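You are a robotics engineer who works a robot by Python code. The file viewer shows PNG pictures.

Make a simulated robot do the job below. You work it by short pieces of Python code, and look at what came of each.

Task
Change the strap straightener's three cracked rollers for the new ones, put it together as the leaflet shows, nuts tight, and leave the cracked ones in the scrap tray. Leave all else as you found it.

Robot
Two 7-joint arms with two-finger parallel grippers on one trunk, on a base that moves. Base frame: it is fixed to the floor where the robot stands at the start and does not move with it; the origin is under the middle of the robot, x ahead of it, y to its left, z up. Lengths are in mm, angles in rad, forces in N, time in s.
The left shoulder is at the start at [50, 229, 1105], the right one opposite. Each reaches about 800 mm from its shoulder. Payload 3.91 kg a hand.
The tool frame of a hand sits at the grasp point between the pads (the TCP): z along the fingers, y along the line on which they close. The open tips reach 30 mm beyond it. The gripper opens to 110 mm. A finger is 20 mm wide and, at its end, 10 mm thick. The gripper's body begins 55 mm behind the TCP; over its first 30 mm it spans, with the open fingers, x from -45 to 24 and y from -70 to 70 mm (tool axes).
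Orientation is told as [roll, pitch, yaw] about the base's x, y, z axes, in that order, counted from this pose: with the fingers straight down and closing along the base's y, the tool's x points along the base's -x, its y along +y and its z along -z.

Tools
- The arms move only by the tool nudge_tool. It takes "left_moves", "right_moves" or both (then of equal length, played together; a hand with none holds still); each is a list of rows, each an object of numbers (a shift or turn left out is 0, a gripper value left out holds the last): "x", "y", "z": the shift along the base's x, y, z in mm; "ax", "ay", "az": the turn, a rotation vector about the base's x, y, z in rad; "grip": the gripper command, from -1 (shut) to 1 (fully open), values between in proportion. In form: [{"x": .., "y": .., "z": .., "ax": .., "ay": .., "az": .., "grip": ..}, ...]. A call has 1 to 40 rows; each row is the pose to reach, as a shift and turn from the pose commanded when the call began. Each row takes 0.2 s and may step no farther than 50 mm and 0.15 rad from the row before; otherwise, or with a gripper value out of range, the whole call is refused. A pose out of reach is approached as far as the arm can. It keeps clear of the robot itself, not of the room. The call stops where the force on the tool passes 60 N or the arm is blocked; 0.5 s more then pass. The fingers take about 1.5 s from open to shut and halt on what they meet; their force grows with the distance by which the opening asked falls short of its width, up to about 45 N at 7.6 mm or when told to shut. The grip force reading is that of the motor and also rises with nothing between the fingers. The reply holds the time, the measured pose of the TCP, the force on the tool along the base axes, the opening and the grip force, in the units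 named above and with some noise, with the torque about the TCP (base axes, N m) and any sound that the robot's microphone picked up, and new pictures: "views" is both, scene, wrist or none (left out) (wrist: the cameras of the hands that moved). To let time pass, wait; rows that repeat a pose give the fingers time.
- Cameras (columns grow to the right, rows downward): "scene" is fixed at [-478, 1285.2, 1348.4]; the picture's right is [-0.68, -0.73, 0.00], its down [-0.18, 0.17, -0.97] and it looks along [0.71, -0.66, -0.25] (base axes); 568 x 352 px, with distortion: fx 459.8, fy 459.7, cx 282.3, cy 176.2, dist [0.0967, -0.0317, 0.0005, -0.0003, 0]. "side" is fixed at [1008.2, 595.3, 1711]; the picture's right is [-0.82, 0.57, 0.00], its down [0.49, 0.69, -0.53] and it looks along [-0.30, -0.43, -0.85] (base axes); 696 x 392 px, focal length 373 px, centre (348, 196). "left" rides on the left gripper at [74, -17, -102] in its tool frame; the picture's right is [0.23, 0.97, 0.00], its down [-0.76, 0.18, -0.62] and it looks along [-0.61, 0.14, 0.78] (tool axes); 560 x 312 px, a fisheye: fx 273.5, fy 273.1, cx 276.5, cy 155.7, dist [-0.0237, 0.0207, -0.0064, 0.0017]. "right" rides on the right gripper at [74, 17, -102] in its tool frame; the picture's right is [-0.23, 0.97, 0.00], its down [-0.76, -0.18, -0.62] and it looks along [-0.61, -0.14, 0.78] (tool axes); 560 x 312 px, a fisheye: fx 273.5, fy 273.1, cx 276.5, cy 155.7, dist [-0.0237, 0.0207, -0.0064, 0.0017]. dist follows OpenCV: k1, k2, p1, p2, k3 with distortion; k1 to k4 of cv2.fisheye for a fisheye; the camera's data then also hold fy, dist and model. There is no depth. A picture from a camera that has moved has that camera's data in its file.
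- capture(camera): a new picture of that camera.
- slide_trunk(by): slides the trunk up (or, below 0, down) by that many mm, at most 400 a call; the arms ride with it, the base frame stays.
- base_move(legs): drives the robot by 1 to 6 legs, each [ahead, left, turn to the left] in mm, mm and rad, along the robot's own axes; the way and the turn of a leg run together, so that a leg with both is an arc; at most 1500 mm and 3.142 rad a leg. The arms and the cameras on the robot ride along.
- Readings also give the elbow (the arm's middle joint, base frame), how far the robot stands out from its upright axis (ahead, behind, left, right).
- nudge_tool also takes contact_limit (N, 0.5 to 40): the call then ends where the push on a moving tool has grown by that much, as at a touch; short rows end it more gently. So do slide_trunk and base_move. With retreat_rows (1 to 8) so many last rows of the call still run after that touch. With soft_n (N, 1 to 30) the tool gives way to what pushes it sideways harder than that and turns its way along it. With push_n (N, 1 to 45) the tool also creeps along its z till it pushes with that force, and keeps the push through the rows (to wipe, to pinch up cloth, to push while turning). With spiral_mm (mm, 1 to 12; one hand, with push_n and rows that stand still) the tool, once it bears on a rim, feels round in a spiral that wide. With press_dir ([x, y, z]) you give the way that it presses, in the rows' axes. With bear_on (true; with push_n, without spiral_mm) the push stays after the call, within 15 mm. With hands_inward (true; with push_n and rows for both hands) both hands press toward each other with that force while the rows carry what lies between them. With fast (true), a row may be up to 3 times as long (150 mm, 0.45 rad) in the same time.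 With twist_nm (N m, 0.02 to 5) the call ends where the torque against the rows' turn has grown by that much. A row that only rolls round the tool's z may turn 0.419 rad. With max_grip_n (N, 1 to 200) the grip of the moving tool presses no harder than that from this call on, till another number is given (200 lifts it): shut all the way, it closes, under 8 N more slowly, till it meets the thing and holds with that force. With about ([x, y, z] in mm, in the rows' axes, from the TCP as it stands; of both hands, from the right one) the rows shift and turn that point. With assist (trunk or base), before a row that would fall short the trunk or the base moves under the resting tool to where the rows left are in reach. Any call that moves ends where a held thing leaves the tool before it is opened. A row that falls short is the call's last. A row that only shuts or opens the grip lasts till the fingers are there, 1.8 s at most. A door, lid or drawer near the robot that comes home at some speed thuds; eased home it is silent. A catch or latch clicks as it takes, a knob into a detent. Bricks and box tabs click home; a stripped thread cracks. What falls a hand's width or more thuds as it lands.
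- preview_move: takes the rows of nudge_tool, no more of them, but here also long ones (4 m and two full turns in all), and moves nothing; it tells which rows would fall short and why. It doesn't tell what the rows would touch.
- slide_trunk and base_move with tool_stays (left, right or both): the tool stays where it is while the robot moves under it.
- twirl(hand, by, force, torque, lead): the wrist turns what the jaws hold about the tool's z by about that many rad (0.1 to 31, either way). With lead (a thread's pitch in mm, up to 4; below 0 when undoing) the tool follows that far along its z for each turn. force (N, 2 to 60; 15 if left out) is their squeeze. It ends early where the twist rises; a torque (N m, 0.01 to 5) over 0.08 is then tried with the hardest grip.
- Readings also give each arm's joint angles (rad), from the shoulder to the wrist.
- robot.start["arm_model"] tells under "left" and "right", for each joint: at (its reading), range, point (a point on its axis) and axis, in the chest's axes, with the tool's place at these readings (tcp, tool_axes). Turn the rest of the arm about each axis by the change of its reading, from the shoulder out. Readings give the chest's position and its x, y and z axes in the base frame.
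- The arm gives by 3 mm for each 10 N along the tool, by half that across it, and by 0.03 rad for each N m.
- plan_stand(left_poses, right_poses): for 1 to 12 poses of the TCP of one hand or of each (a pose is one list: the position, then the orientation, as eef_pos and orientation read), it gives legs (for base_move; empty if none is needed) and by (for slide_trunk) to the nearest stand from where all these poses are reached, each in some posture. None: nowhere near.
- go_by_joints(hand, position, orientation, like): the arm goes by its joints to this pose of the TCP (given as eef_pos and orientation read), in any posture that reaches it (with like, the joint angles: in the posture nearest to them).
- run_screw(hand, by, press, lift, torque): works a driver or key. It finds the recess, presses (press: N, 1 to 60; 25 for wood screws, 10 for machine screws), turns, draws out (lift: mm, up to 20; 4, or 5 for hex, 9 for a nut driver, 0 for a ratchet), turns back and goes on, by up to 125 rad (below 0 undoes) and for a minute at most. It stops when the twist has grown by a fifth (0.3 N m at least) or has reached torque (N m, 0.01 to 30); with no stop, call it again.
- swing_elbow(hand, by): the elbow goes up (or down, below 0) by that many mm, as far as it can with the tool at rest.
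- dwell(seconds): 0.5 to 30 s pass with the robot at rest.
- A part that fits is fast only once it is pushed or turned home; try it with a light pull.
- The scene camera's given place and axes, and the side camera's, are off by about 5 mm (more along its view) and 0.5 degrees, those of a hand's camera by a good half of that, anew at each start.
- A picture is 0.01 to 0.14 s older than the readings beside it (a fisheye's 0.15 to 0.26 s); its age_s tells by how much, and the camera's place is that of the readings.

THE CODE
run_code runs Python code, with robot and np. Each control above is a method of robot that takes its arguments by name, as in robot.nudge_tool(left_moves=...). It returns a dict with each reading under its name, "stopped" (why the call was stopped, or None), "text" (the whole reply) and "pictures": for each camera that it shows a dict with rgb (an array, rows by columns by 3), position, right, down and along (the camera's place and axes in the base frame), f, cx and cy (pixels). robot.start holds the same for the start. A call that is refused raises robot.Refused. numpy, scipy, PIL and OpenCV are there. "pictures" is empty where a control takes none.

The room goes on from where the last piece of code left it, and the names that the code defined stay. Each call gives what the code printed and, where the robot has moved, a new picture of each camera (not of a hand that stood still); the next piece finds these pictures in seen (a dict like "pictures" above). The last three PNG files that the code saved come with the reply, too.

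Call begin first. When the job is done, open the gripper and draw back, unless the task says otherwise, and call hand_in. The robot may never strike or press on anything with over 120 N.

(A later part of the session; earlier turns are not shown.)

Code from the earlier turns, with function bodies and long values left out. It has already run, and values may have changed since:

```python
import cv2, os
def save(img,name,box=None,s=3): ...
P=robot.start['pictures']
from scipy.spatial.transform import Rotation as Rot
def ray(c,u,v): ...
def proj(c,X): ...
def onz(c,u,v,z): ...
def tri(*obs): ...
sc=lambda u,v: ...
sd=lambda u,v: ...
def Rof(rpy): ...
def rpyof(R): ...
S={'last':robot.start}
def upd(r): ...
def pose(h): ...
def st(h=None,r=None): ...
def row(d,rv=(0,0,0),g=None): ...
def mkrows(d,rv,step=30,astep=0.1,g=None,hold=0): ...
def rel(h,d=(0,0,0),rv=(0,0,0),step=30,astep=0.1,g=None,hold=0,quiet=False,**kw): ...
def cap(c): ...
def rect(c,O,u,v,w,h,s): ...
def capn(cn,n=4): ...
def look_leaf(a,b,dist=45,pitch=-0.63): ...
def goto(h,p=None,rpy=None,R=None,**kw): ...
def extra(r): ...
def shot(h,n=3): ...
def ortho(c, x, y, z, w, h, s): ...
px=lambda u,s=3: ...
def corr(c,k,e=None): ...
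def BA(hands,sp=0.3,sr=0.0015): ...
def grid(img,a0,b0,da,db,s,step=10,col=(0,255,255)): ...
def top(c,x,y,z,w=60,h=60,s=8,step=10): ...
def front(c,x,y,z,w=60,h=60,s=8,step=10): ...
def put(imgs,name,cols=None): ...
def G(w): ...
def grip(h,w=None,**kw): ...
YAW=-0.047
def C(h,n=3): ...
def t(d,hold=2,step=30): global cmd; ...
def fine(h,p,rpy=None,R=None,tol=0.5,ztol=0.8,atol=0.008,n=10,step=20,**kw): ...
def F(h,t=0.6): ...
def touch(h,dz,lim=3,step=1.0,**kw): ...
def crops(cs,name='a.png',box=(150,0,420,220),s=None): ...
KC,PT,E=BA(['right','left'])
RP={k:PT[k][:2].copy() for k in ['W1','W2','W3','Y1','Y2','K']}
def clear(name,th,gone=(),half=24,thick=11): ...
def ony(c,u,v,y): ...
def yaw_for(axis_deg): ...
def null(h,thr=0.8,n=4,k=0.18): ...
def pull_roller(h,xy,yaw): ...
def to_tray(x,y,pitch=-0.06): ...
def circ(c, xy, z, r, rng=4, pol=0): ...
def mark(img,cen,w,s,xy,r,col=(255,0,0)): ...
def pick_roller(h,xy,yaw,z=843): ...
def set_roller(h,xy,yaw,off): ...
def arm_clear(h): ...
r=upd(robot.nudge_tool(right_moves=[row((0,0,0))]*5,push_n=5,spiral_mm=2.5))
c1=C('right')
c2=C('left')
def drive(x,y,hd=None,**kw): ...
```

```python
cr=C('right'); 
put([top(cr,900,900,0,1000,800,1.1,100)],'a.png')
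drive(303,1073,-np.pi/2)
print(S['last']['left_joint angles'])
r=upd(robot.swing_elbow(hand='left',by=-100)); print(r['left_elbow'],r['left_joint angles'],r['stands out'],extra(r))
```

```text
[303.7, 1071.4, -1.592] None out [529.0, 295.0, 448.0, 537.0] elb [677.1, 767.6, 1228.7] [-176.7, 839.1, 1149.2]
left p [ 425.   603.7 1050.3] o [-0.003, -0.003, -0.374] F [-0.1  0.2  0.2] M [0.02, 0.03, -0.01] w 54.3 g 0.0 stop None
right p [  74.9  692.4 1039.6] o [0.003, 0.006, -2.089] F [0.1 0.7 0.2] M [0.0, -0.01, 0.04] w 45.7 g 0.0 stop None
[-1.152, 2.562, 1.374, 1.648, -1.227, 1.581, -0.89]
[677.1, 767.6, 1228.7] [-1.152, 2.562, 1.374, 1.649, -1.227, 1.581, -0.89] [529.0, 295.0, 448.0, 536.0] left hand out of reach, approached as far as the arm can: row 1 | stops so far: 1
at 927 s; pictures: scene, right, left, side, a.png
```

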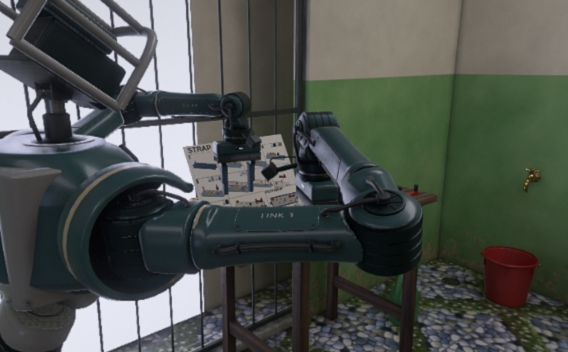

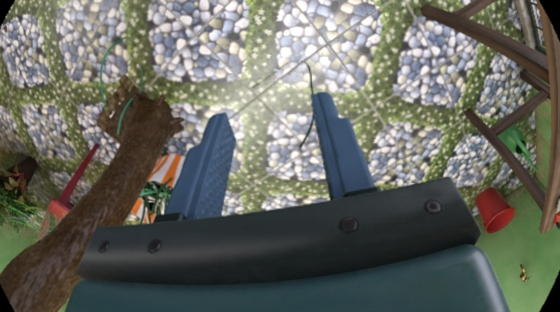

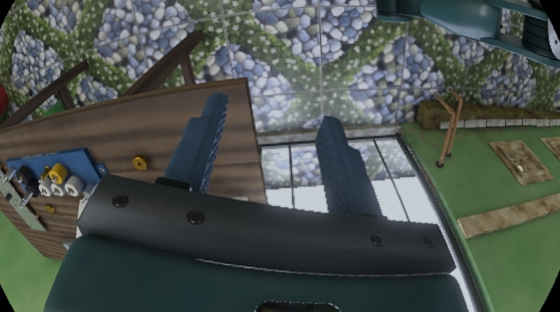

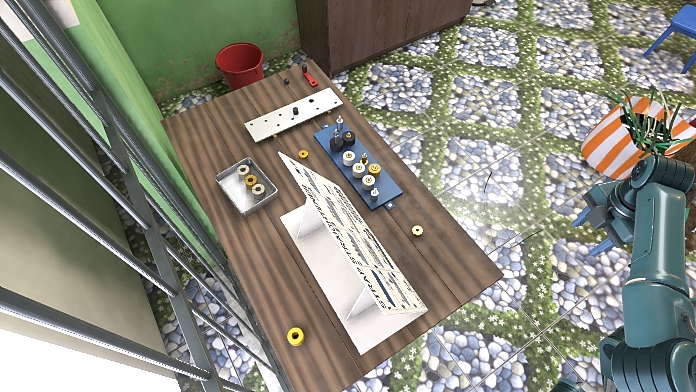

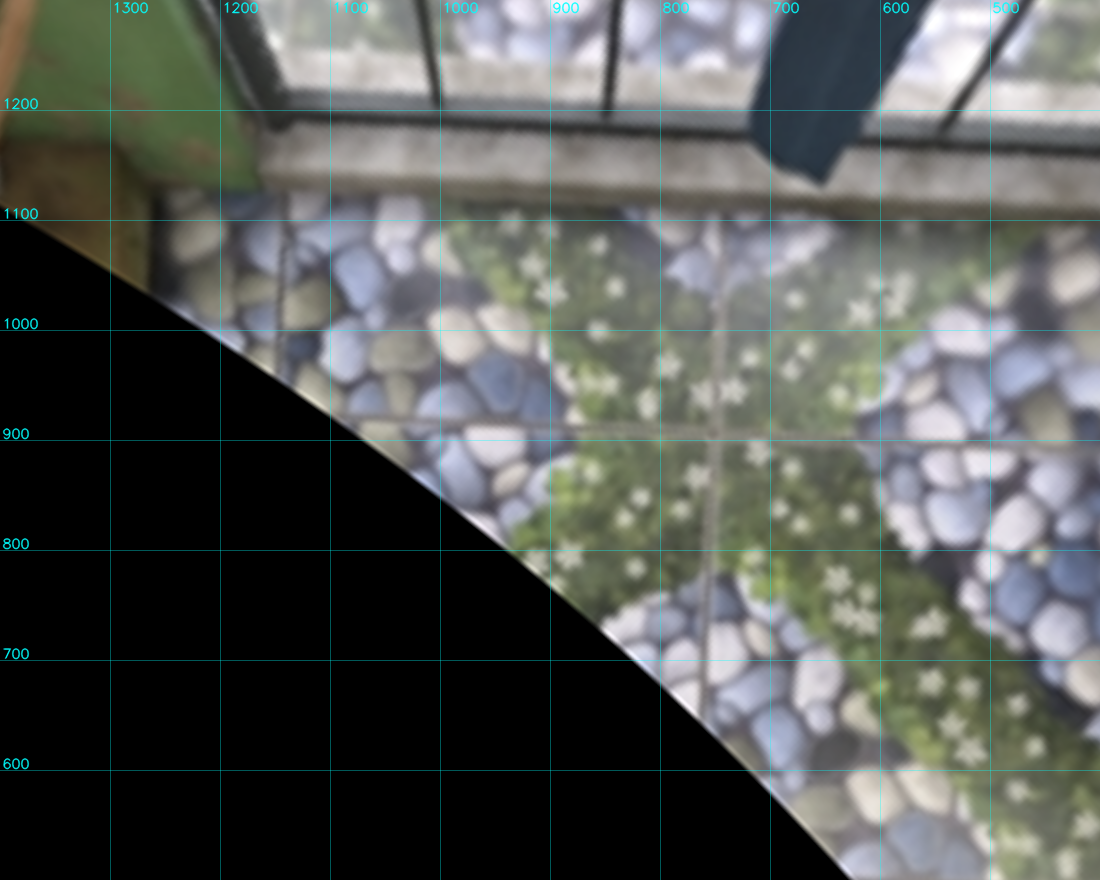

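```python
r=upd(robot.go_by_joints(hand='left',position=[470,580,1050],orientation=[0,0,-0.4],like=[1.85,0.5,-1.4,1.55,-1.3,1.7,-0.9])); st('left'); print(r['left_elbow'],r['left_joint angles'],r['stands out'],extra(r))
```

```text
left p [ 471.8  579.7 1049.5] o [0.0, 0.0, -0.398] F [-0.3 -0.6 -0.9] M [0.02, 0.04, 0.03] w 54.3 g 0.0 stop None
[696.8, 768.5, 1177.8] [1.773, 0.663, -1.501, 1.58, -1.408, 1.763, -1.016] [552.0, 295.0, 468.0, 537.0] stops so far: 1
at 934 s; pictures: scene, left, side
```

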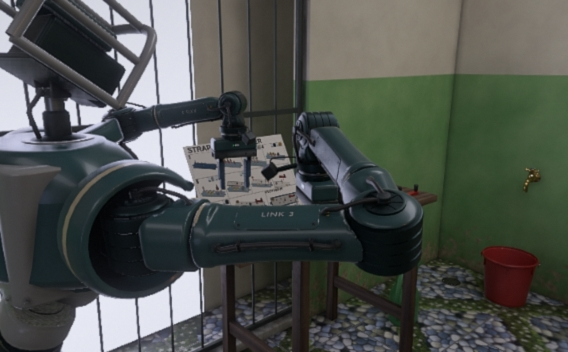

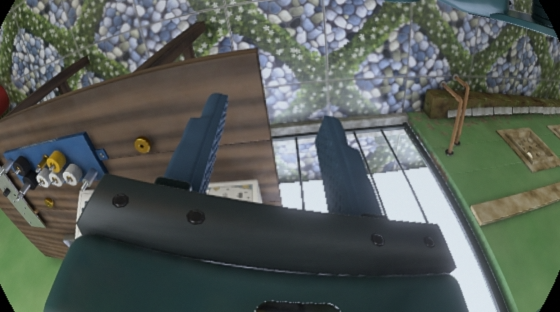

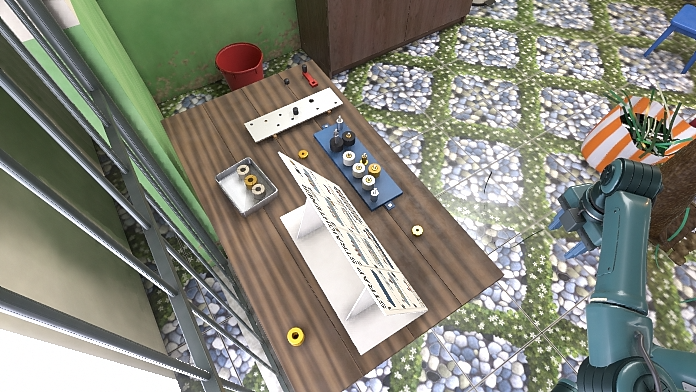

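```python
drive(303,1200,-np.pi/2)
X,Y,H=S['last']['robot x, y, heading']
goto('left',(X+400,Y-575,960),(0,0,0),step=25); print(S['last']['left_elbow'],S['last']['left_joint angles'],S['last']['stands out'])
```

```text
[300.3, 1208.0, -1.572] None out [552.0, 295.0, 468.0, 537.0] elb [702.2, 903.3, 1179.5] [-170.9, 961.2, 1149.9]
left p [ 478.2  713.9 1050.1] o [-0.002, 0.0, -0.382] F [ 0.1 -0.4 -0.2] M [0.02, 0.01, -0.01] w 54.3 g 0.1 stop None
right p [  81.2  819.6 1040. ] o [0.002, 0.004, -2.071] F [0.  0.6 0.3] M [0.01, -0.01, 0.0] w 45.7 g 0.1 stop None
left p [700.6 633.9 960.5] o [0.001, -0.001, -0.003] F [-0.7 -0.1 -0.1] M [0.01, -0.01, 0.0] w 54.3 g 0.0 stop None
[742.2, 932.1, 1134.8] [1.609, 0.827, -1.553, 1.037, -1.573, 1.623, -1.363] [628.0, 295.0, 503.0, 537.0]
at 938 s; pictures: scene, right, left, side
```

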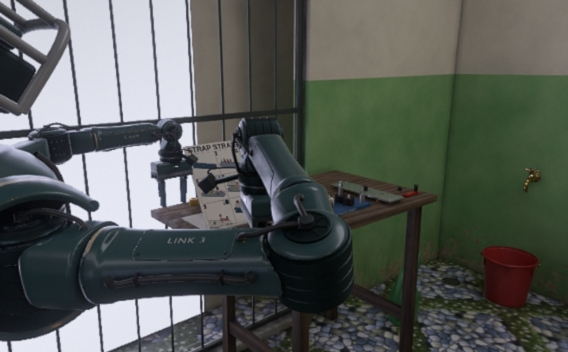

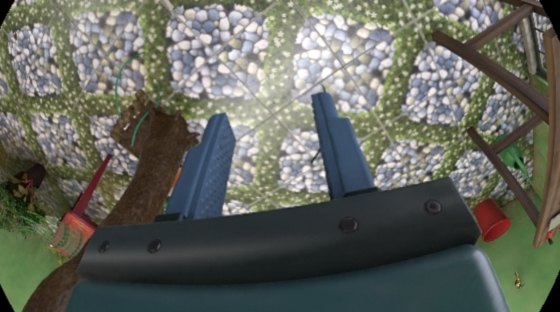

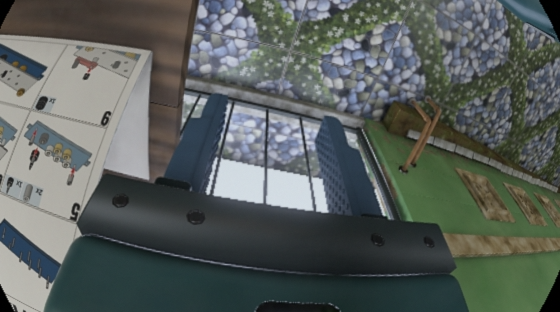

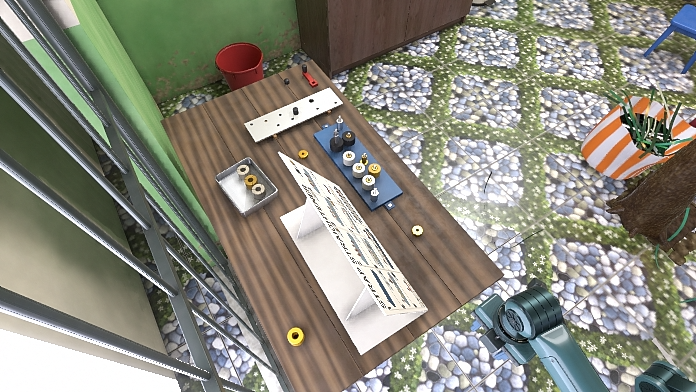

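```python
goto('left',(X+466,Y-570,930),(0,0,0),step=20); print(S['last']['left_elbow'],S['last']['left_joint angles'],S['last']['stands out'])
drive(535,1205); arm_clear('left')
```

```text
left p [766.4 636.7 930.2] o [-0.001, -0.001, -0.001] F [ 0.8 -0.1  0.3] M [0.01, 0.01, -0.01] w 54.3 g 0.0 stop None
[748.6, 938.8, 1122.3] [1.55, 0.86, -1.555, 0.876, -1.583, 1.56, -1.557] [624.0, 295.0, 513.0, 537.0]
[534.8, 1201.7, -1.571] None out [624.0, 295.0, 513.0, 537.0] elb [986.2, 937.6, 1122.0] [60.7, 958.6, 1150.6]
left p [1002.7  636.4  929. ] o [-0.003, -0.005, 0.0] F [ 0.   0.2 -0.3] M [-0.01, -0.02, -0.01] w 54.3 g 0.1 stop None
right p [ 315.6  816.  1040.3] o [0.002, 0.006, -2.066] F [-0.6 -0.2  0.2] M [-0.04, -0.02, 0.01] w 45.7 g 0.1 stop None
elbow [ 986.2  937.6 1122. ] forearm axis to leaflet 207 hand axis 198
at 942 s; pictures: scene, right, left, side
```

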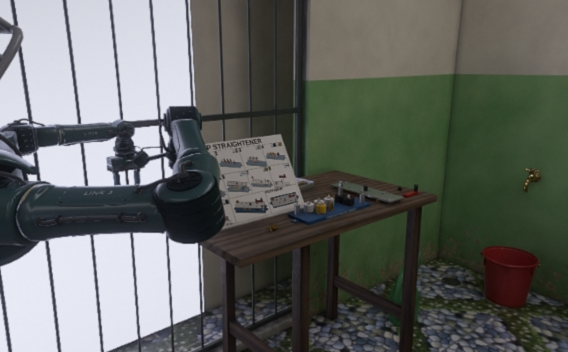

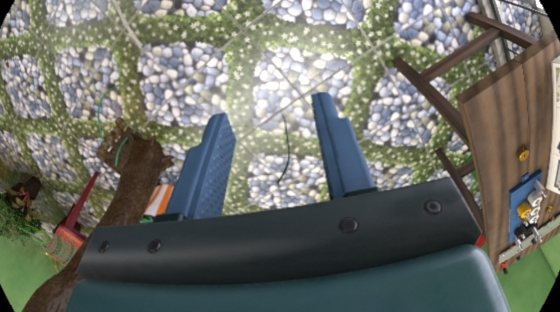

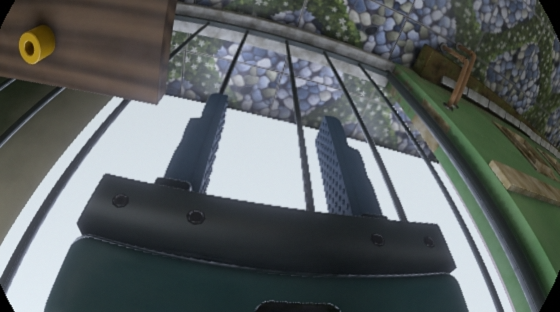

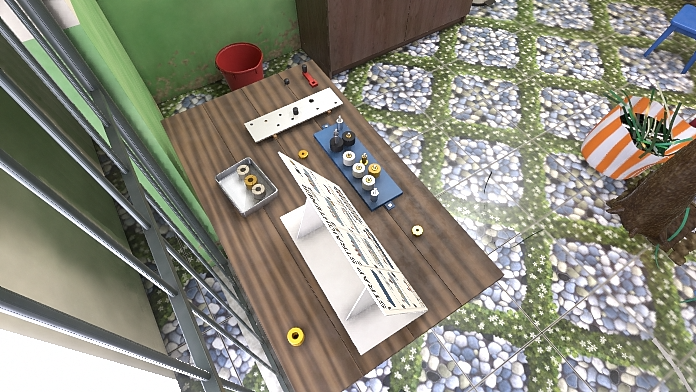

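```python
goto('left',(1006,636,895),step=15)
drive(535,1070); arm_clear('left')
drive(535,952); arm_clear('left')
c1=C('left',4)
q=circ(c1,(1008,384),828,17.8,rng=8); print(q)
put([mark(top(c1,1008,384,828,80,80,10,5),(1008,384),80,10,q,17.8)],'a.png')
```

```text
left p [1004.6  633.4  896.3] o [-0.003, -0.003, 0.0] F [ 0.2 -0.6  0.5] M [-0.02, 0.01, 0.02] w 54.3 g 0.0 stop None
[530.8, 1070.8, -1.562] None out [625.0, 295.0, 515.0, 537.0] elb [983.7, 801.5, 1109.3] [64.8, 828.1, 1149.4]
left p [1004.2  502.4  896.7] o [-0.003, -0.005, 0.0] F [ 0.1 -0.3  0.6] M [-0.01, 0.01, 0.0] w 54.3 g 0.0 stop None
right p [ 317.8  685.8 1039.4] o [0.002, 0.006, -2.068] F [ 0.5 -0.6 -0.2] M [0.05, 0.0, -0.01] w 45.7 g 0.0 stop None
elbow [ 983.7  801.5 1109.3] forearm axis to leaflet 146 hand axis 143
[537.4, 952.3, -1.57] None out [625.0, 295.0, 515.0, 537.0] elb [984.7, 681.2, 1109.2] [65.8, 706.6, 1148.0]
left p [1009.8  384.5  897.3] o [-0.003, -0.005, 0.0] F [ 0.4 -0.3  0.6] M [-0.02, 0.02, -0.01] w 54.3 g 0.1 stop None
right p [ 321.   566.5 1038.6] o [0.002, 0.006, -2.068] F [0.6 0.  0.5] M [0.01, 0.02, 0.0] w 45.7 g 0.0 stop None
elbow [ 984.7  681.2 1109.2] forearm axis to leaflet 144 hand axis 155
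[1007.25  378.5 ]
at 946 s; pictures: scene, right, left, side, a.png
```

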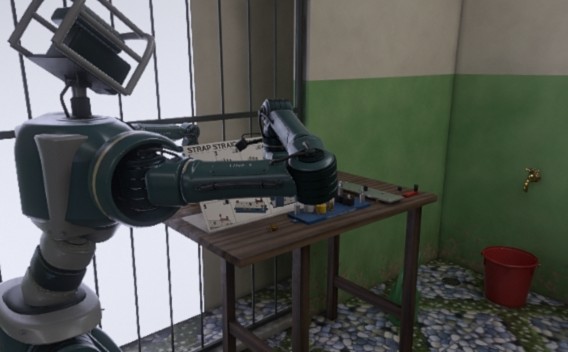

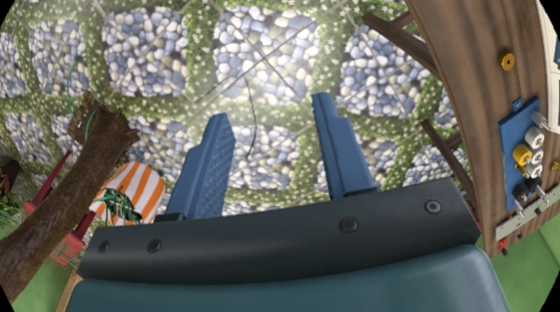

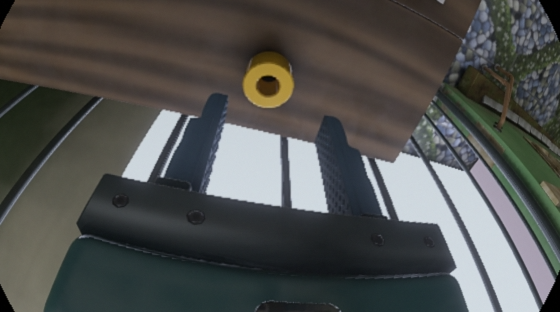

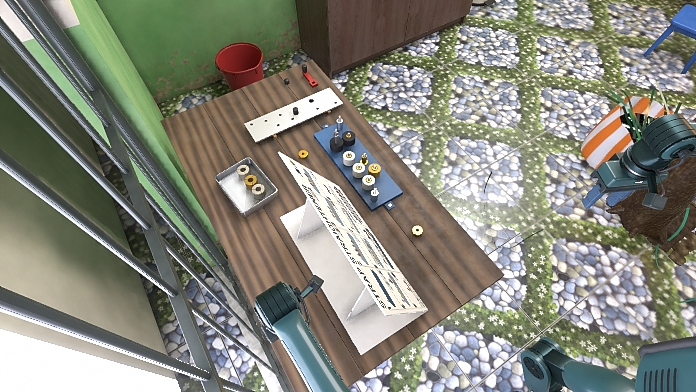

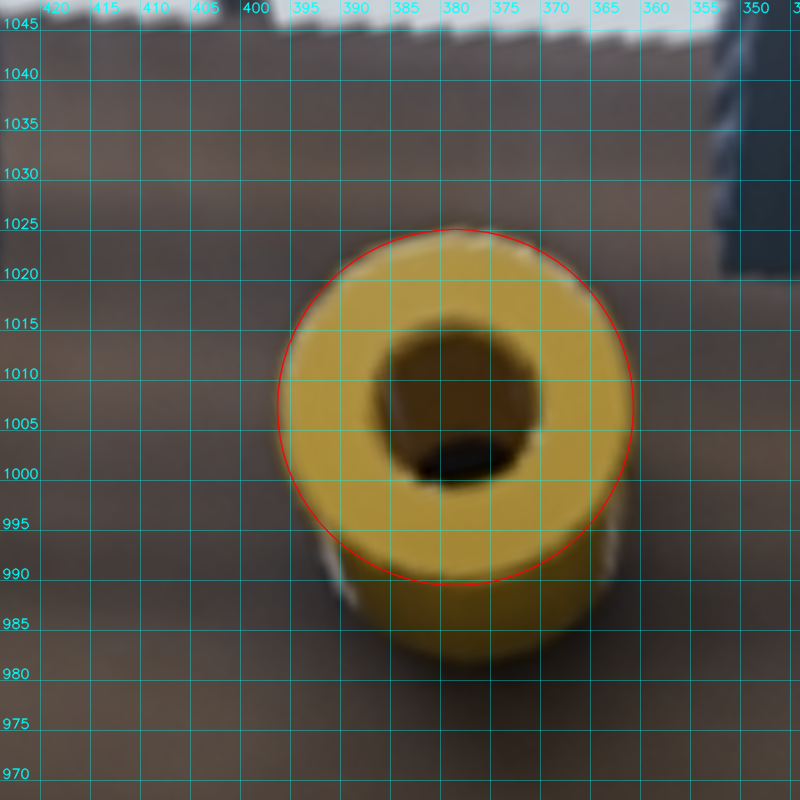

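```python
offY=pick_roller('left',(1007.3,378.6),0,z=845)
rel('left',(0,2,50),step=10); F('left')
drive(535,1205); arm_clear('left')
crops([C('left')],'b.png')
```

```text
left p [1006.6  377.2  864.3] o [-0.003, -0.005, 0.0] F [-0.5  0.4 -0.6] M [0.02, -0.01, -0.03] w 54.3 g 0.0 stop None
OFF 1.7 left joints allow a turn about the tool's z of: [1.396, -4.538] | stops so far: 1
left p [1007.3  378.9  845.1] o [0.004, 0.004, -0.001] F [-1.1 -0.2  0. ] M [-0.01, 0.01, 0.0] w 54.3 g 0.1 stop None
left p [1007.2  379.5  845.1] o [0.004, 0.004, -0.001] F [ 0.   0.6 -0.2] M [0.0, 0.0, -0.01] w 34.1 g 26.9 stop None
left mean F [ 0.25 -0.13 -0.07] M [0.0, 0.0, 0.0] p [1007.3, 379.6, 845.1]
in hand [-0.07 -1.32 17.09]
left p [1007.   380.9  895.1] o [0.002, 0.004, -0.001] F [ 0.5 -1.  -1.4] M [0.01, 0.03, 0.0] w 34.1 g 27.1 stop None
left mean F [-0.11  0.03 -0.26] M [-0.02, 0.01, 0.0] p [1006.8, 380.8, 894.9]
[537.0, 1206.9, -1.578] None out [626.0, 295.0, 513.0, 537.0] elb [983.1, 930.8, 1108.4] [63.3, 963.1, 1150.6]
left p [1003.5  633.2  895.3] o [0.003, 0.003, -0.004] F [-0.6  0.6  0. ] M [-0.01, 0.0, -0.01] w 34.1 g 25.9 stop None
right p [ 315.5  820.9 1039.3] o [0.003, 0.004, -2.072] F [0.1 0.7 0.3] M [-0.01, 0.02, 0.01] w 45.7 g 0.1 stop None
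elbow [ 983.1  930.8 1108.4] forearm axis to leaflet 198 hand axis 197
at 956 s; pictures: scene, right, left, side, a.png, b.png
```

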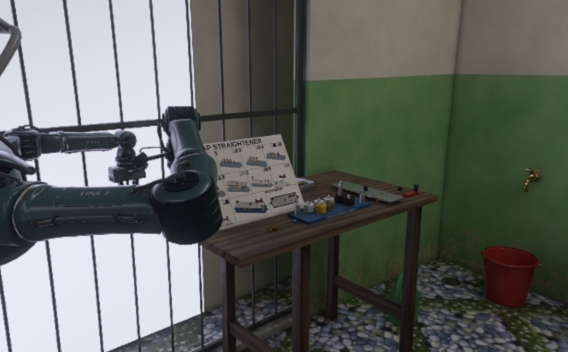

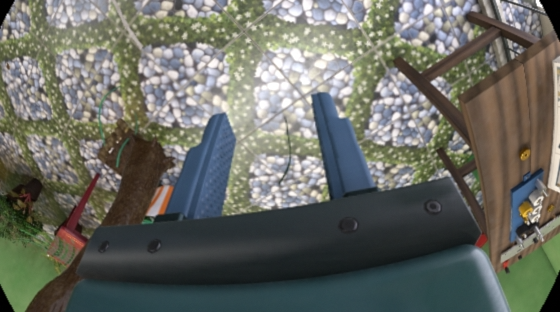

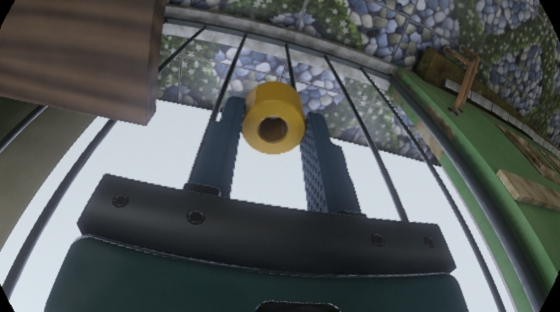

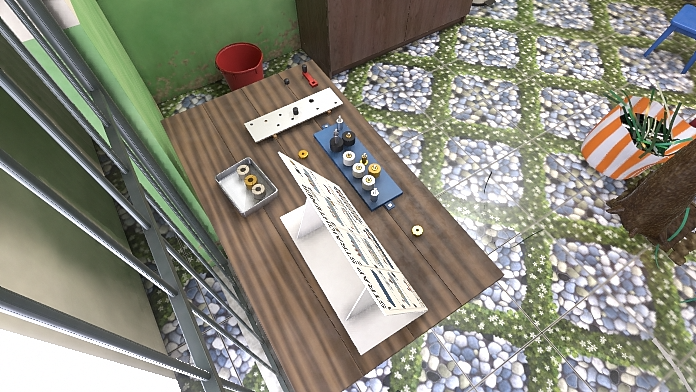

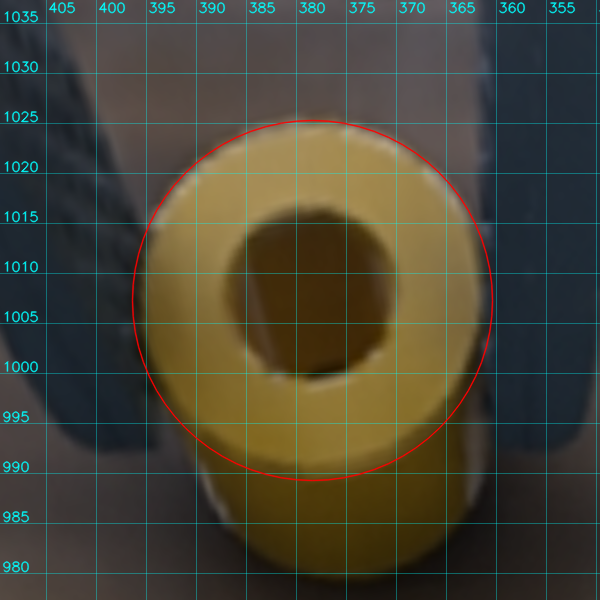

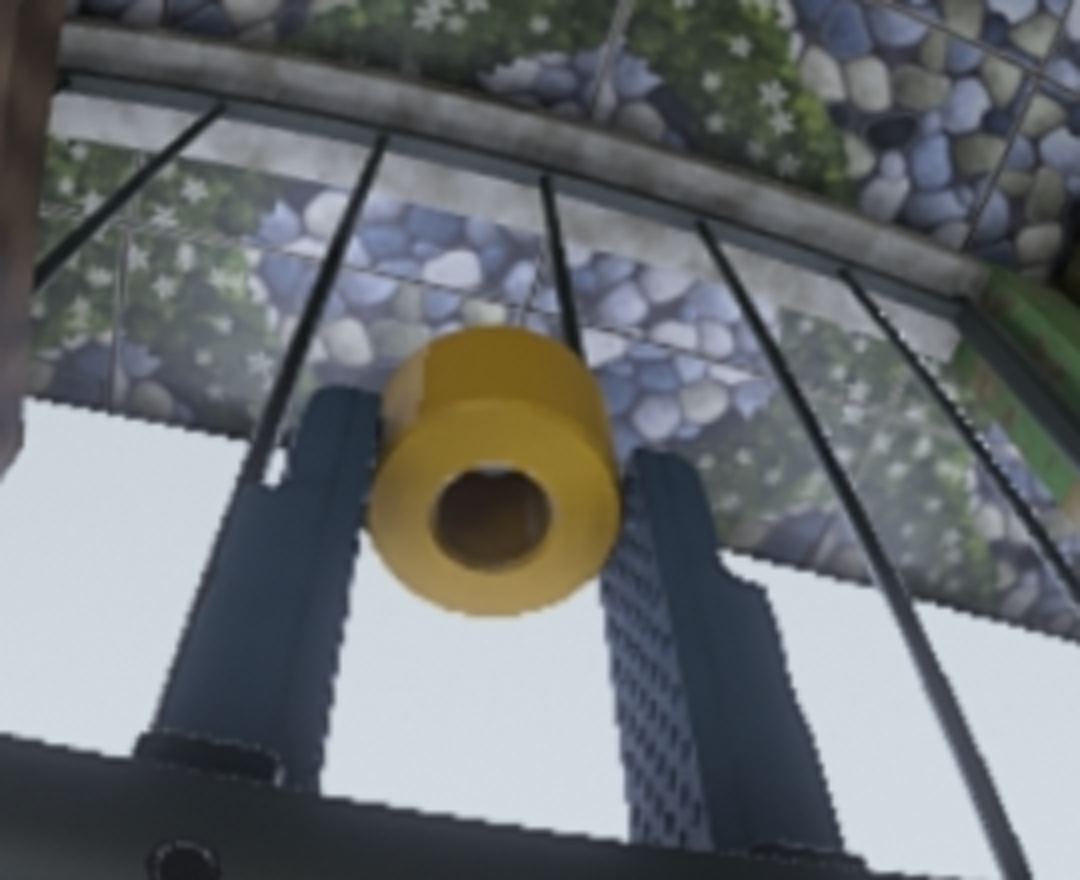

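```python
goto('left',(1000,640,980),step=20)
drive(300,1205)
X,Y,H=S['last']['robot x, y, heading']
goto('left',(X+210,Y-450,1010),(0,0,H+0.2),step=25); print(S['last']['left_joint angles'])
drive(300,1100,0)
drive(60,850)
drive(60,40,0)
drive(170,40,0)
print(S['last']['left_joint angles'],S['last']['right_joint angles'])
```

```text
left p [999.  639.5 979.9] o [0.003, 0.003, -0.004] F [-0.5 -0.2  0.1] M [-0.02, -0.01, 0.0] w 34.1 g 25.8 stop None
[296.0, 1205.7, -1.579] None out [620.0, 295.0, 514.0, 536.0] elb [747.6, 938.5, 1142.3] [-175.1, 964.0, 1150.8]
left p [758.6 640.9 979.1] o [0.003, 0.003, -0.004] F [0.6 0.1 0.4] M [-0.06, 0.02, 0.01] w 34.4 g 26.3 stop None
right p [  76.9  820.9 1039.7] o [0.003, 0.004, -2.072] F [-0.7 -0.6 -0.1] M [-0.02, -0.01, 0.0] w 45.7 g 0.1 stop None
left p [ 505.7  753.9 1010. ] o [0.001, 0.0, -1.386] F [-0.1  0.9  0.2] M [0.01, -0.03, -0.01] w 34.4 g 26.5 stop None
[1.686, 0.836, -1.471, 1.806, -1.449, 1.733, -1.967]
[302.1, 1100.7, -0.043] None out [498.0, 295.0, 510.0, 536.0] elb [592.7, 1535.2, 1148.1] [524.2, 621.1, 1146.7]
left p [ 760.3 1292.6 1009.3] o [0.001, 0.002, 0.153] F [-0.1  0.  -0.1] M [-0.01, 0.02, -0.04] w 34.4 g 26.8 stop None
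right p [ 677.7  866.6 1039.6] o [0.001, 0.006, -0.537] F [-0.8  0.4  0.1] M [0.02, 0.0, 0.0] w 45.7 g 0.1 stop None
[56.8, 844.7, -0.05] None out [499.0, 295.0, 510.0, 536.0] elb [347.5, 1281.2, 1148.7] [278.7, 363.6, 1147.9]
left p [ 516.9 1034.5 1008.5] o [0.001, 0.002, 0.151] F [ 0.9 -0.5 -0.4] M [0.02, 0.01, -0.03] w 34.4 g 26.3 stop None
right p [ 432.8  609.6 1039. ] o [0.002, 0.005, -0.541] F [-0.2  0.5  0.8] M [-0.01, 0.01, 0.02] w 45.7 g 0.1 stop None
[71.4, 50.8, 0.027] None out [498.0, 295.0, 510.0, 536.0] elb [334.3, 503.7, 1149.4] [331.6, -412.3, 1147.0]
left p [ 519.5  274.8 1011.1] o [0.0, 0.001, 0.216] F [-0.4 -0.7 -0.2] M [0.02, -0.02, -0.02] w 34.4 g 26.6 stop None
right p [ 464.4 -156.7 1039.7] o [0.001, 0.006, -0.474] F [ 0.2  0.3 -0.3] M [0.0, 0.03, 0.02] w 45.7 g 0.0 stop None
[170.5, 43.0, -0.005] None out [499.0, 295.0, 510.0, 537.0] elb [439.5, 487.1, 1150.0] [412.1, -430.0, 1145.2]
left p [ 622.1  252.2 1010.8] o [0.001, 0.002, 0.19] F [0.7 0.2 0.4] M [0.0, 0.02, 0.03] w 34.4 g 26.3 stop None
right p [ 554.7 -178.8 1039.5] o [0.003, 0.006, -0.5] F [0.  0.  0.3] M [-0.01, 0.02, 0.0] w 45.7 g 0.2 stop None
[1.686, 0.838, -1.471, 1.806, -1.45, 1.733, -1.967] [1.669, 0.956, -1.318, 2.044, -1.36, 1.836, -1.518]
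at 981 s; pictures: scene, right, left, side
```

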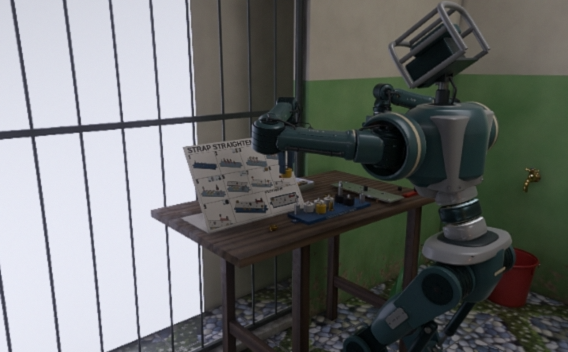

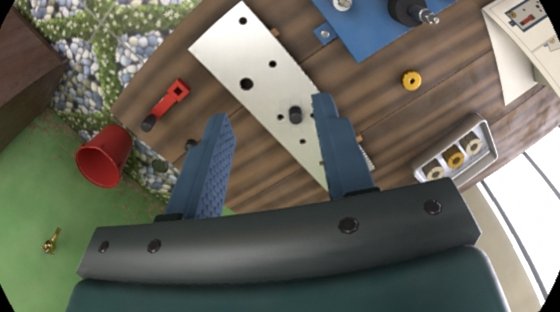

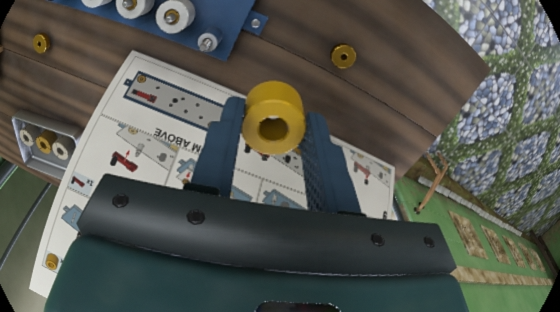

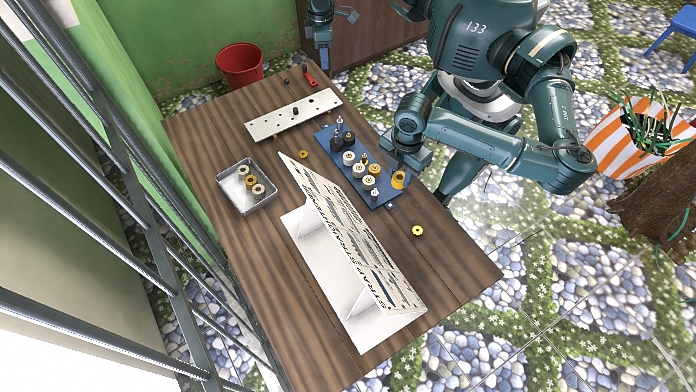

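```python
goto('right',(580,-260,1010),(0,0,-1.0))
goto('left',(595,100,970),(0,0,YAW),step=25)
Rw=Rof((0,0,YAW))
fine('left',np.r_[RP['Y2'],920]-Rw@[24,0,0],R=Rw,n=3)
c1=C('left',4)
put([top(c1,*RP['Y2'],z,50,50,14,5) for z in (856,846)],'b.png')
c=C('left',4); p,R=c['tcp']; zt=p[2]-17.1
put([top(c,*p[:2],zt,50,50,14,5)],'a.png'); print(p)
```

```text
right p [ 580.  -259.1 1008.9] o [0.001, 0.004, -1.003] F [ 0.3 -0.4  0.2] M [0.02, -0.01, -0.02] w 45.7 g 0.1 stop None
left p [594.1  99.8 968.9] o [0.0, 0.0, -0.047] F [-0.4 -0.1 -1.3] M [-0.01, -0.01, -0.02] w 34.4 g 27.1 stop None
left p [606.4  66.2 921. ] o [0.0, 0.0, -0.047] F [-0.1 -0.6 -1. ] M [-0.01, 0.04, -0.02] w 34.4 g 26.2 stop None
OFF 2.2 left joints allow a turn about the tool's z of: [1.047, -4.887] | stops so far: 1
[606.4  66.2 921. ]
at 987 s; pictures: scene, right, left, side, b.png, a.png
```

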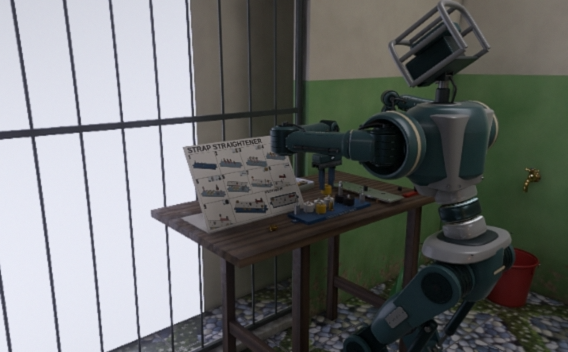

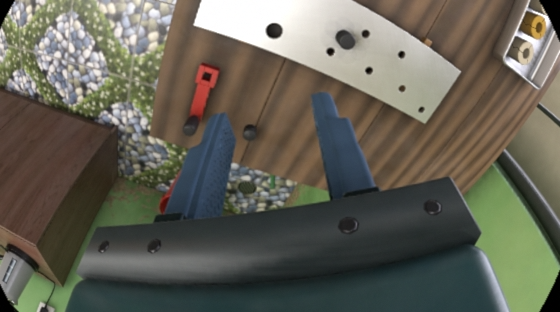

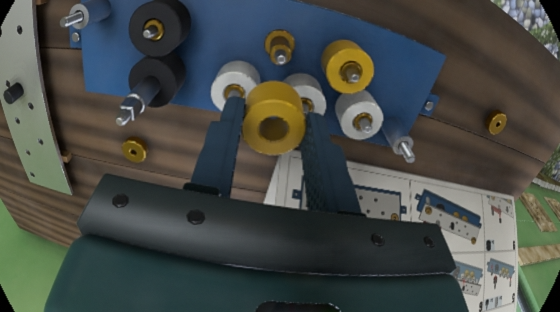

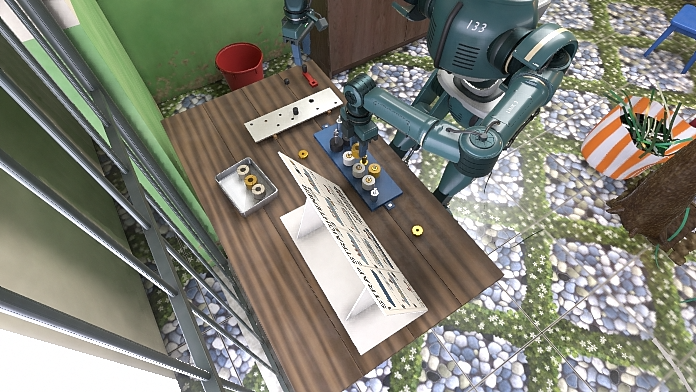

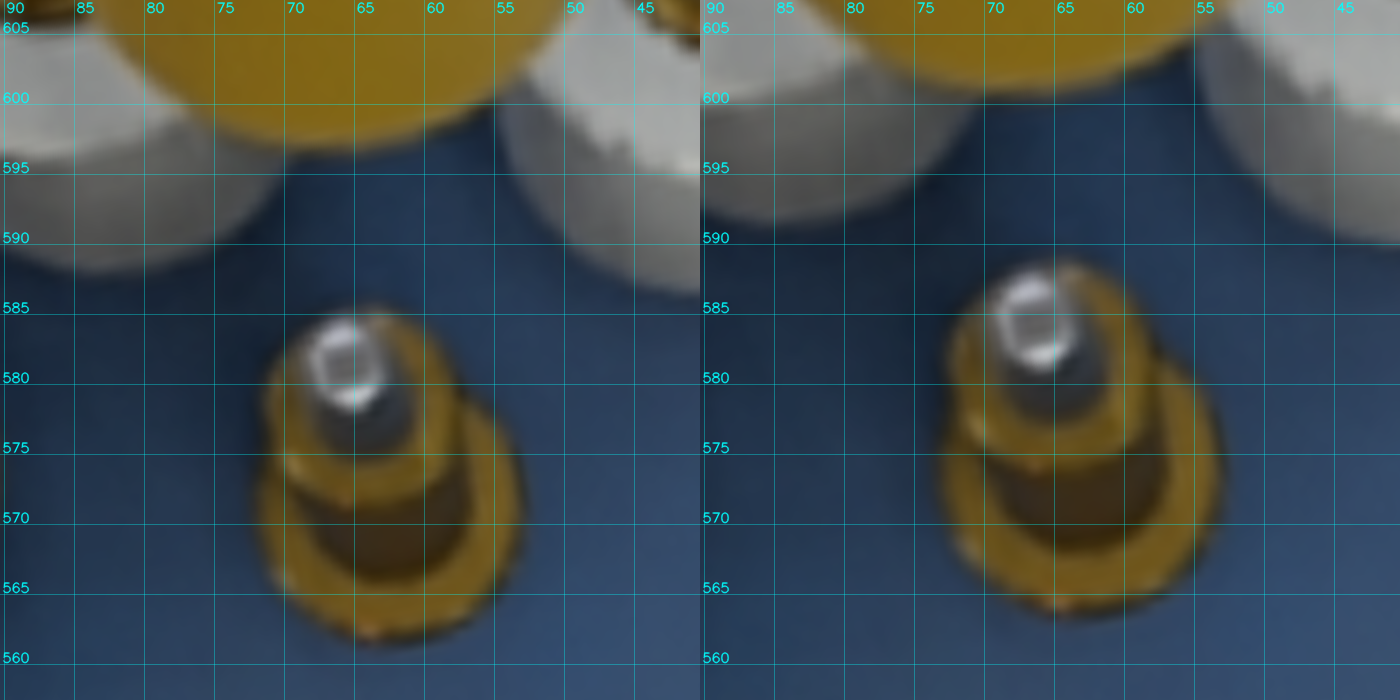

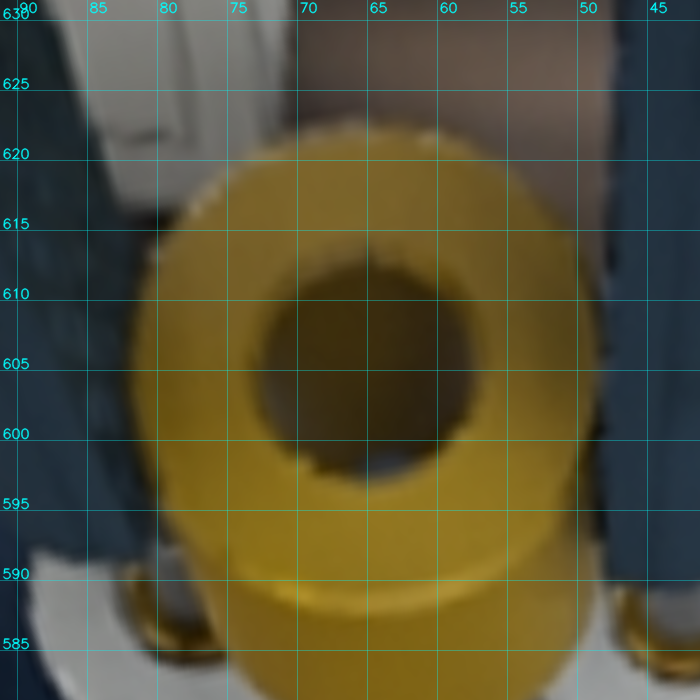

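```python
grip('left',None,max_grip_n=45)
R=Rof((0,0,YAW)); t=(581.1,66.0); z0=846.5+20
fine('left',(*t,z0+44),R=R,n=3)
fine('left',(*t,z0+32),R=R,n=6,tol=0.45,contact_limit=3)
c1=C('left')
r=touch('left',12,2.5); null('left')
if pose('left')[0][2]>z0+24:
    r=upd(robot.nudge_tool(left_moves=[row((0,0,0))]*5,push_n=4,spiral_mm=2.5)); st('left'); print(extra(r))
else:
    r=touch('left',28,3)
F('left')
crops([c1,C('left')],box=(190,20,360,200))
```

```text
left p [606.5  66.2 920.8] o [0.0, 0.0, -0.047] F [ 0.  -0.7  0.7] M [-0.01, 0.01, 0.01] w 34.4 g 43.9 stop None
left p [580.3  66.5 911. ] o [0.0, 0.0, -0.047] F [0.9 0.8 0. ] M [-0.01, 0.02, -0.03] w 34.4 g 43.8 stop None
left p [581.3  66.4 897.8] o [0.0, 0.0, -0.047] F [1.1 0.2 0. ] M [-0.03, -0.03, 0.0] w 34.4 g 44.4 stop None
left p [580.4  65.4 889.9] o [0.0, 0.002, -0.047] F [ 0.3 -0.5  0. ] M [-0.03, 0.0, 0.01] w 34.4 g 43.5 stop stopped in row 12 (left hand): the force on the tool changed by as much as was asked; the commanded pose now lies on the row's line, as far along as the tool got
null 0 [-0.17 -0.12 -0.28] [580.4, 65.3, 890.1]
left p [580.1  65.8 890.4] o [-0.004, -0.001, -0.048] F [-0.3 -0.4 -0.2] M [-0.02, -0.01, 0.02] w 34.4 g 44.0 stop stopped in row 3 (left hand): the force on the tool changed by as much as was asked; the commanded pose now lies on the row's line, as far along as the tool got
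left mean F [ 0.51 -0.8  -0.45] M [-0.06, -0.08, 0.02] p [579.8, 65.9, 890.6]
at 997 s; pictures: scene, left, side, a.png
```

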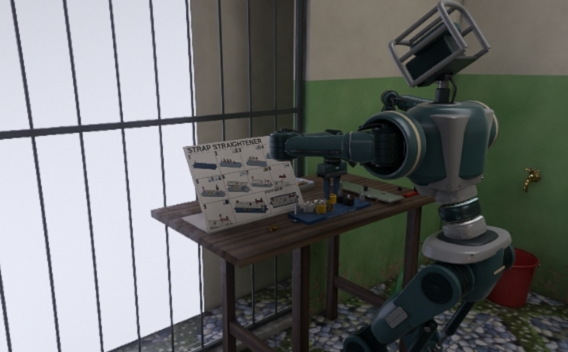

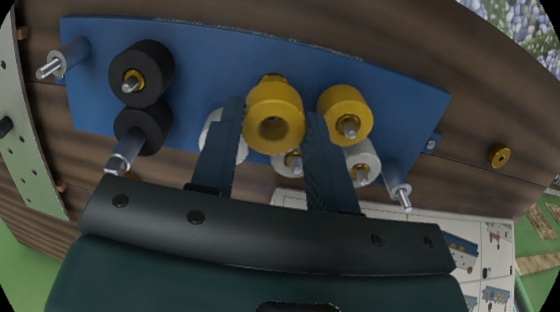

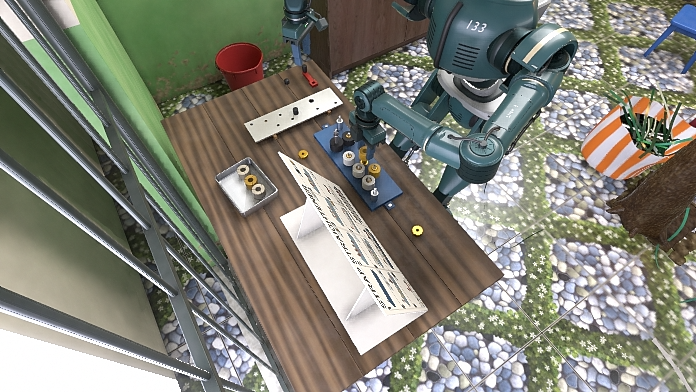

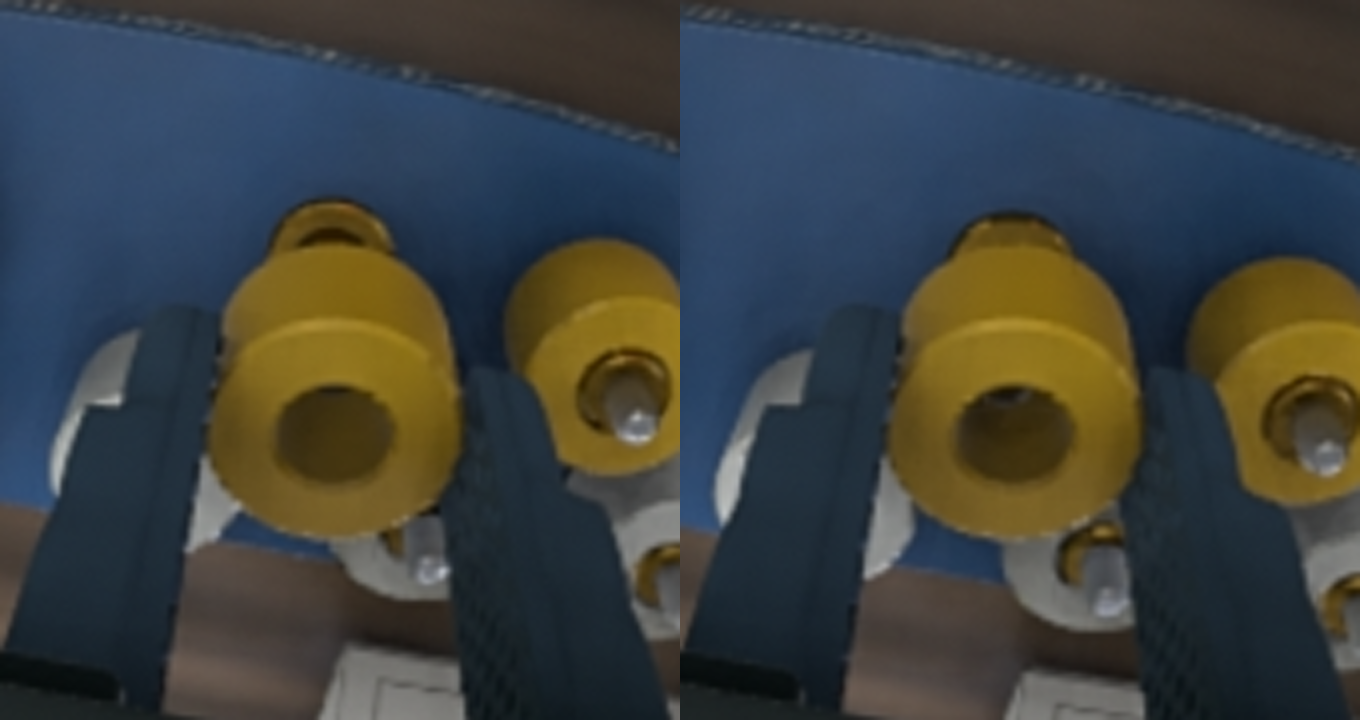

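```python
def draw3(c,curves,box,s):
    im=cv2.resize(np.ascontiguousarray(c['rgb'][box[1]:box[3],box[0]:box[2]]),None,fx=s,fy=s,interpolation=cv2.INTER_CUBIC)
    for X,col in curves:
        q=(np.atleast_2d(proj(c,X))-[box[0],box[1]]+.5)*s-.5
        cv2.polylines(im,[np.round(q*16).astype(np.int32)],True,col,1,cv2.LINE_AA,4)
    return im
def ring(cen,r,R=np.eye(3)):
    t=np.linspace(0,2*np.pi,60); return np.array(cen)+(np.stack([r*np.cos(t),r*np.sin(t),0*t],1))@R.T
c=C('left',5); p,R=c['tcp']
def tl(v): return p+R@np.array(v,float)
cur=[(ring(tl([1.2,-1,17.1]),17.5,R),(255,0,0)),(ring(tl([1.2,-1,17.1]),8.2,R),(255,0,0)),(ring(tl([1.2,-1,45.1]),17.5,R),(0,255,255)),(ring([581.3,65.1,818],10.5),(0,255,0)),(ring([581.3,65.1,856],2.5),(0,255,0))]
put([draw3(c,cur,(225,55,325,165),9)],'a.png')
```

```text
at 997 s; pictures: a.png
```

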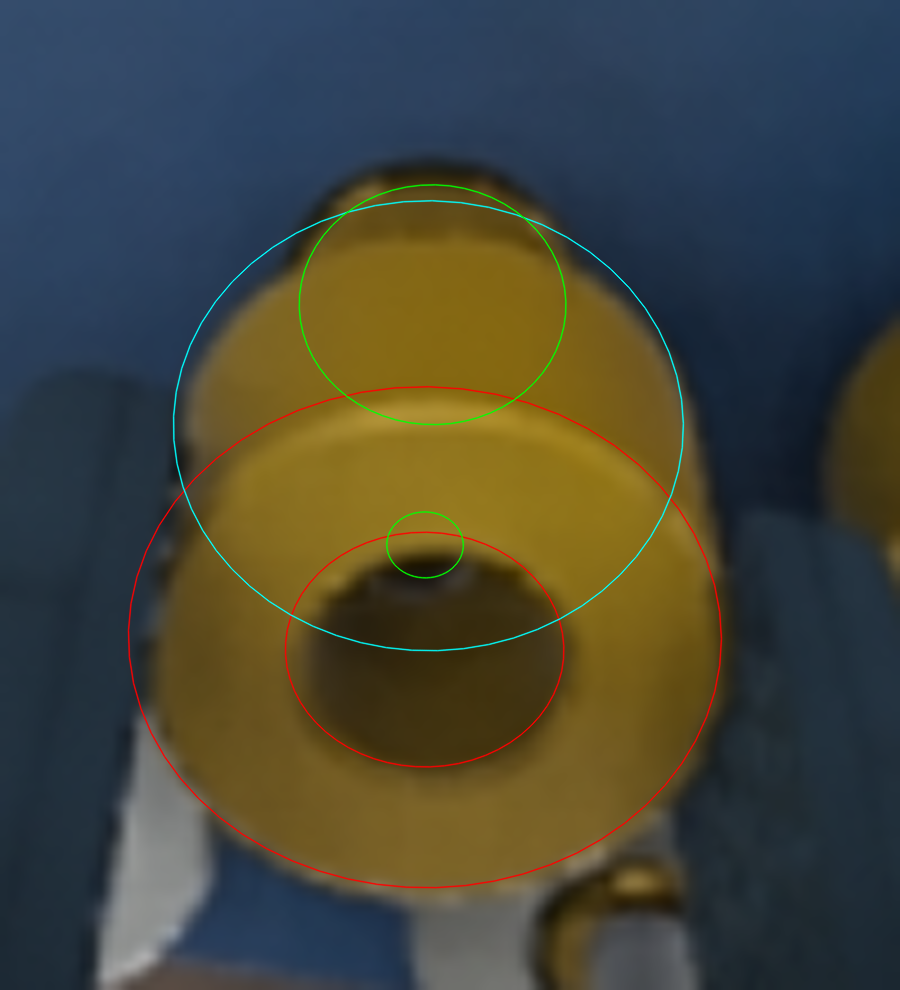

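```python
MOUNT={}
for h in ('left','right'):
    c0=P[h]; Rs=Rof(robot.start[h+'_orientation']); M=np.stack([c0['right'],c0['down'],c0['along']],1)
    MOUNT[h]=(Rs.T@(c0['position']-np.array(robot.start[h+'_eef_pos'])),Rs.T@M); print(MOUNT[h][0])
def tcp_of(c0,h):
    M=np.stack([c0['right'],c0['down'],c0['along']],1); R=M@MOUNT[h][1].T; U,_,Vt=np.linalg.svd(R);R=U@Vt
    return c0['position']-R@MOUNT[h][0],R
def C(h,n=3):
    c0=shot(h,n); c=corr(c0,KC[h]); c['tcp']=tcp_of(c0,h); return c
c=C('left',5); p,R=c['tcp']; print(p,rpyof(R)*1000,pose('left')[0],S['last']['left_orientation'])
def toolview(c,zt,w=50,s=14):
    p,R=c['tcp']; O=p+R@np.array([-w/2,w/2,zt])
    return grid(rect(c,O,-R[:,1],R[:,0],w,w,s),w/2,-w/2,-1,1,s,5)
put([toolview(c,17.1),toolview(c,45.1)],'a.png')
```

```text
[  72.92  -16.83 -101.63]
[  73.01   17.63 -102.76]
[579.77  65.41 889.92] [ -4.23  -4.31 -48.59] [579.8  65.9 890.6] [-0.006, -0.003, -0.048]
at 997 s; pictures: a.png
```

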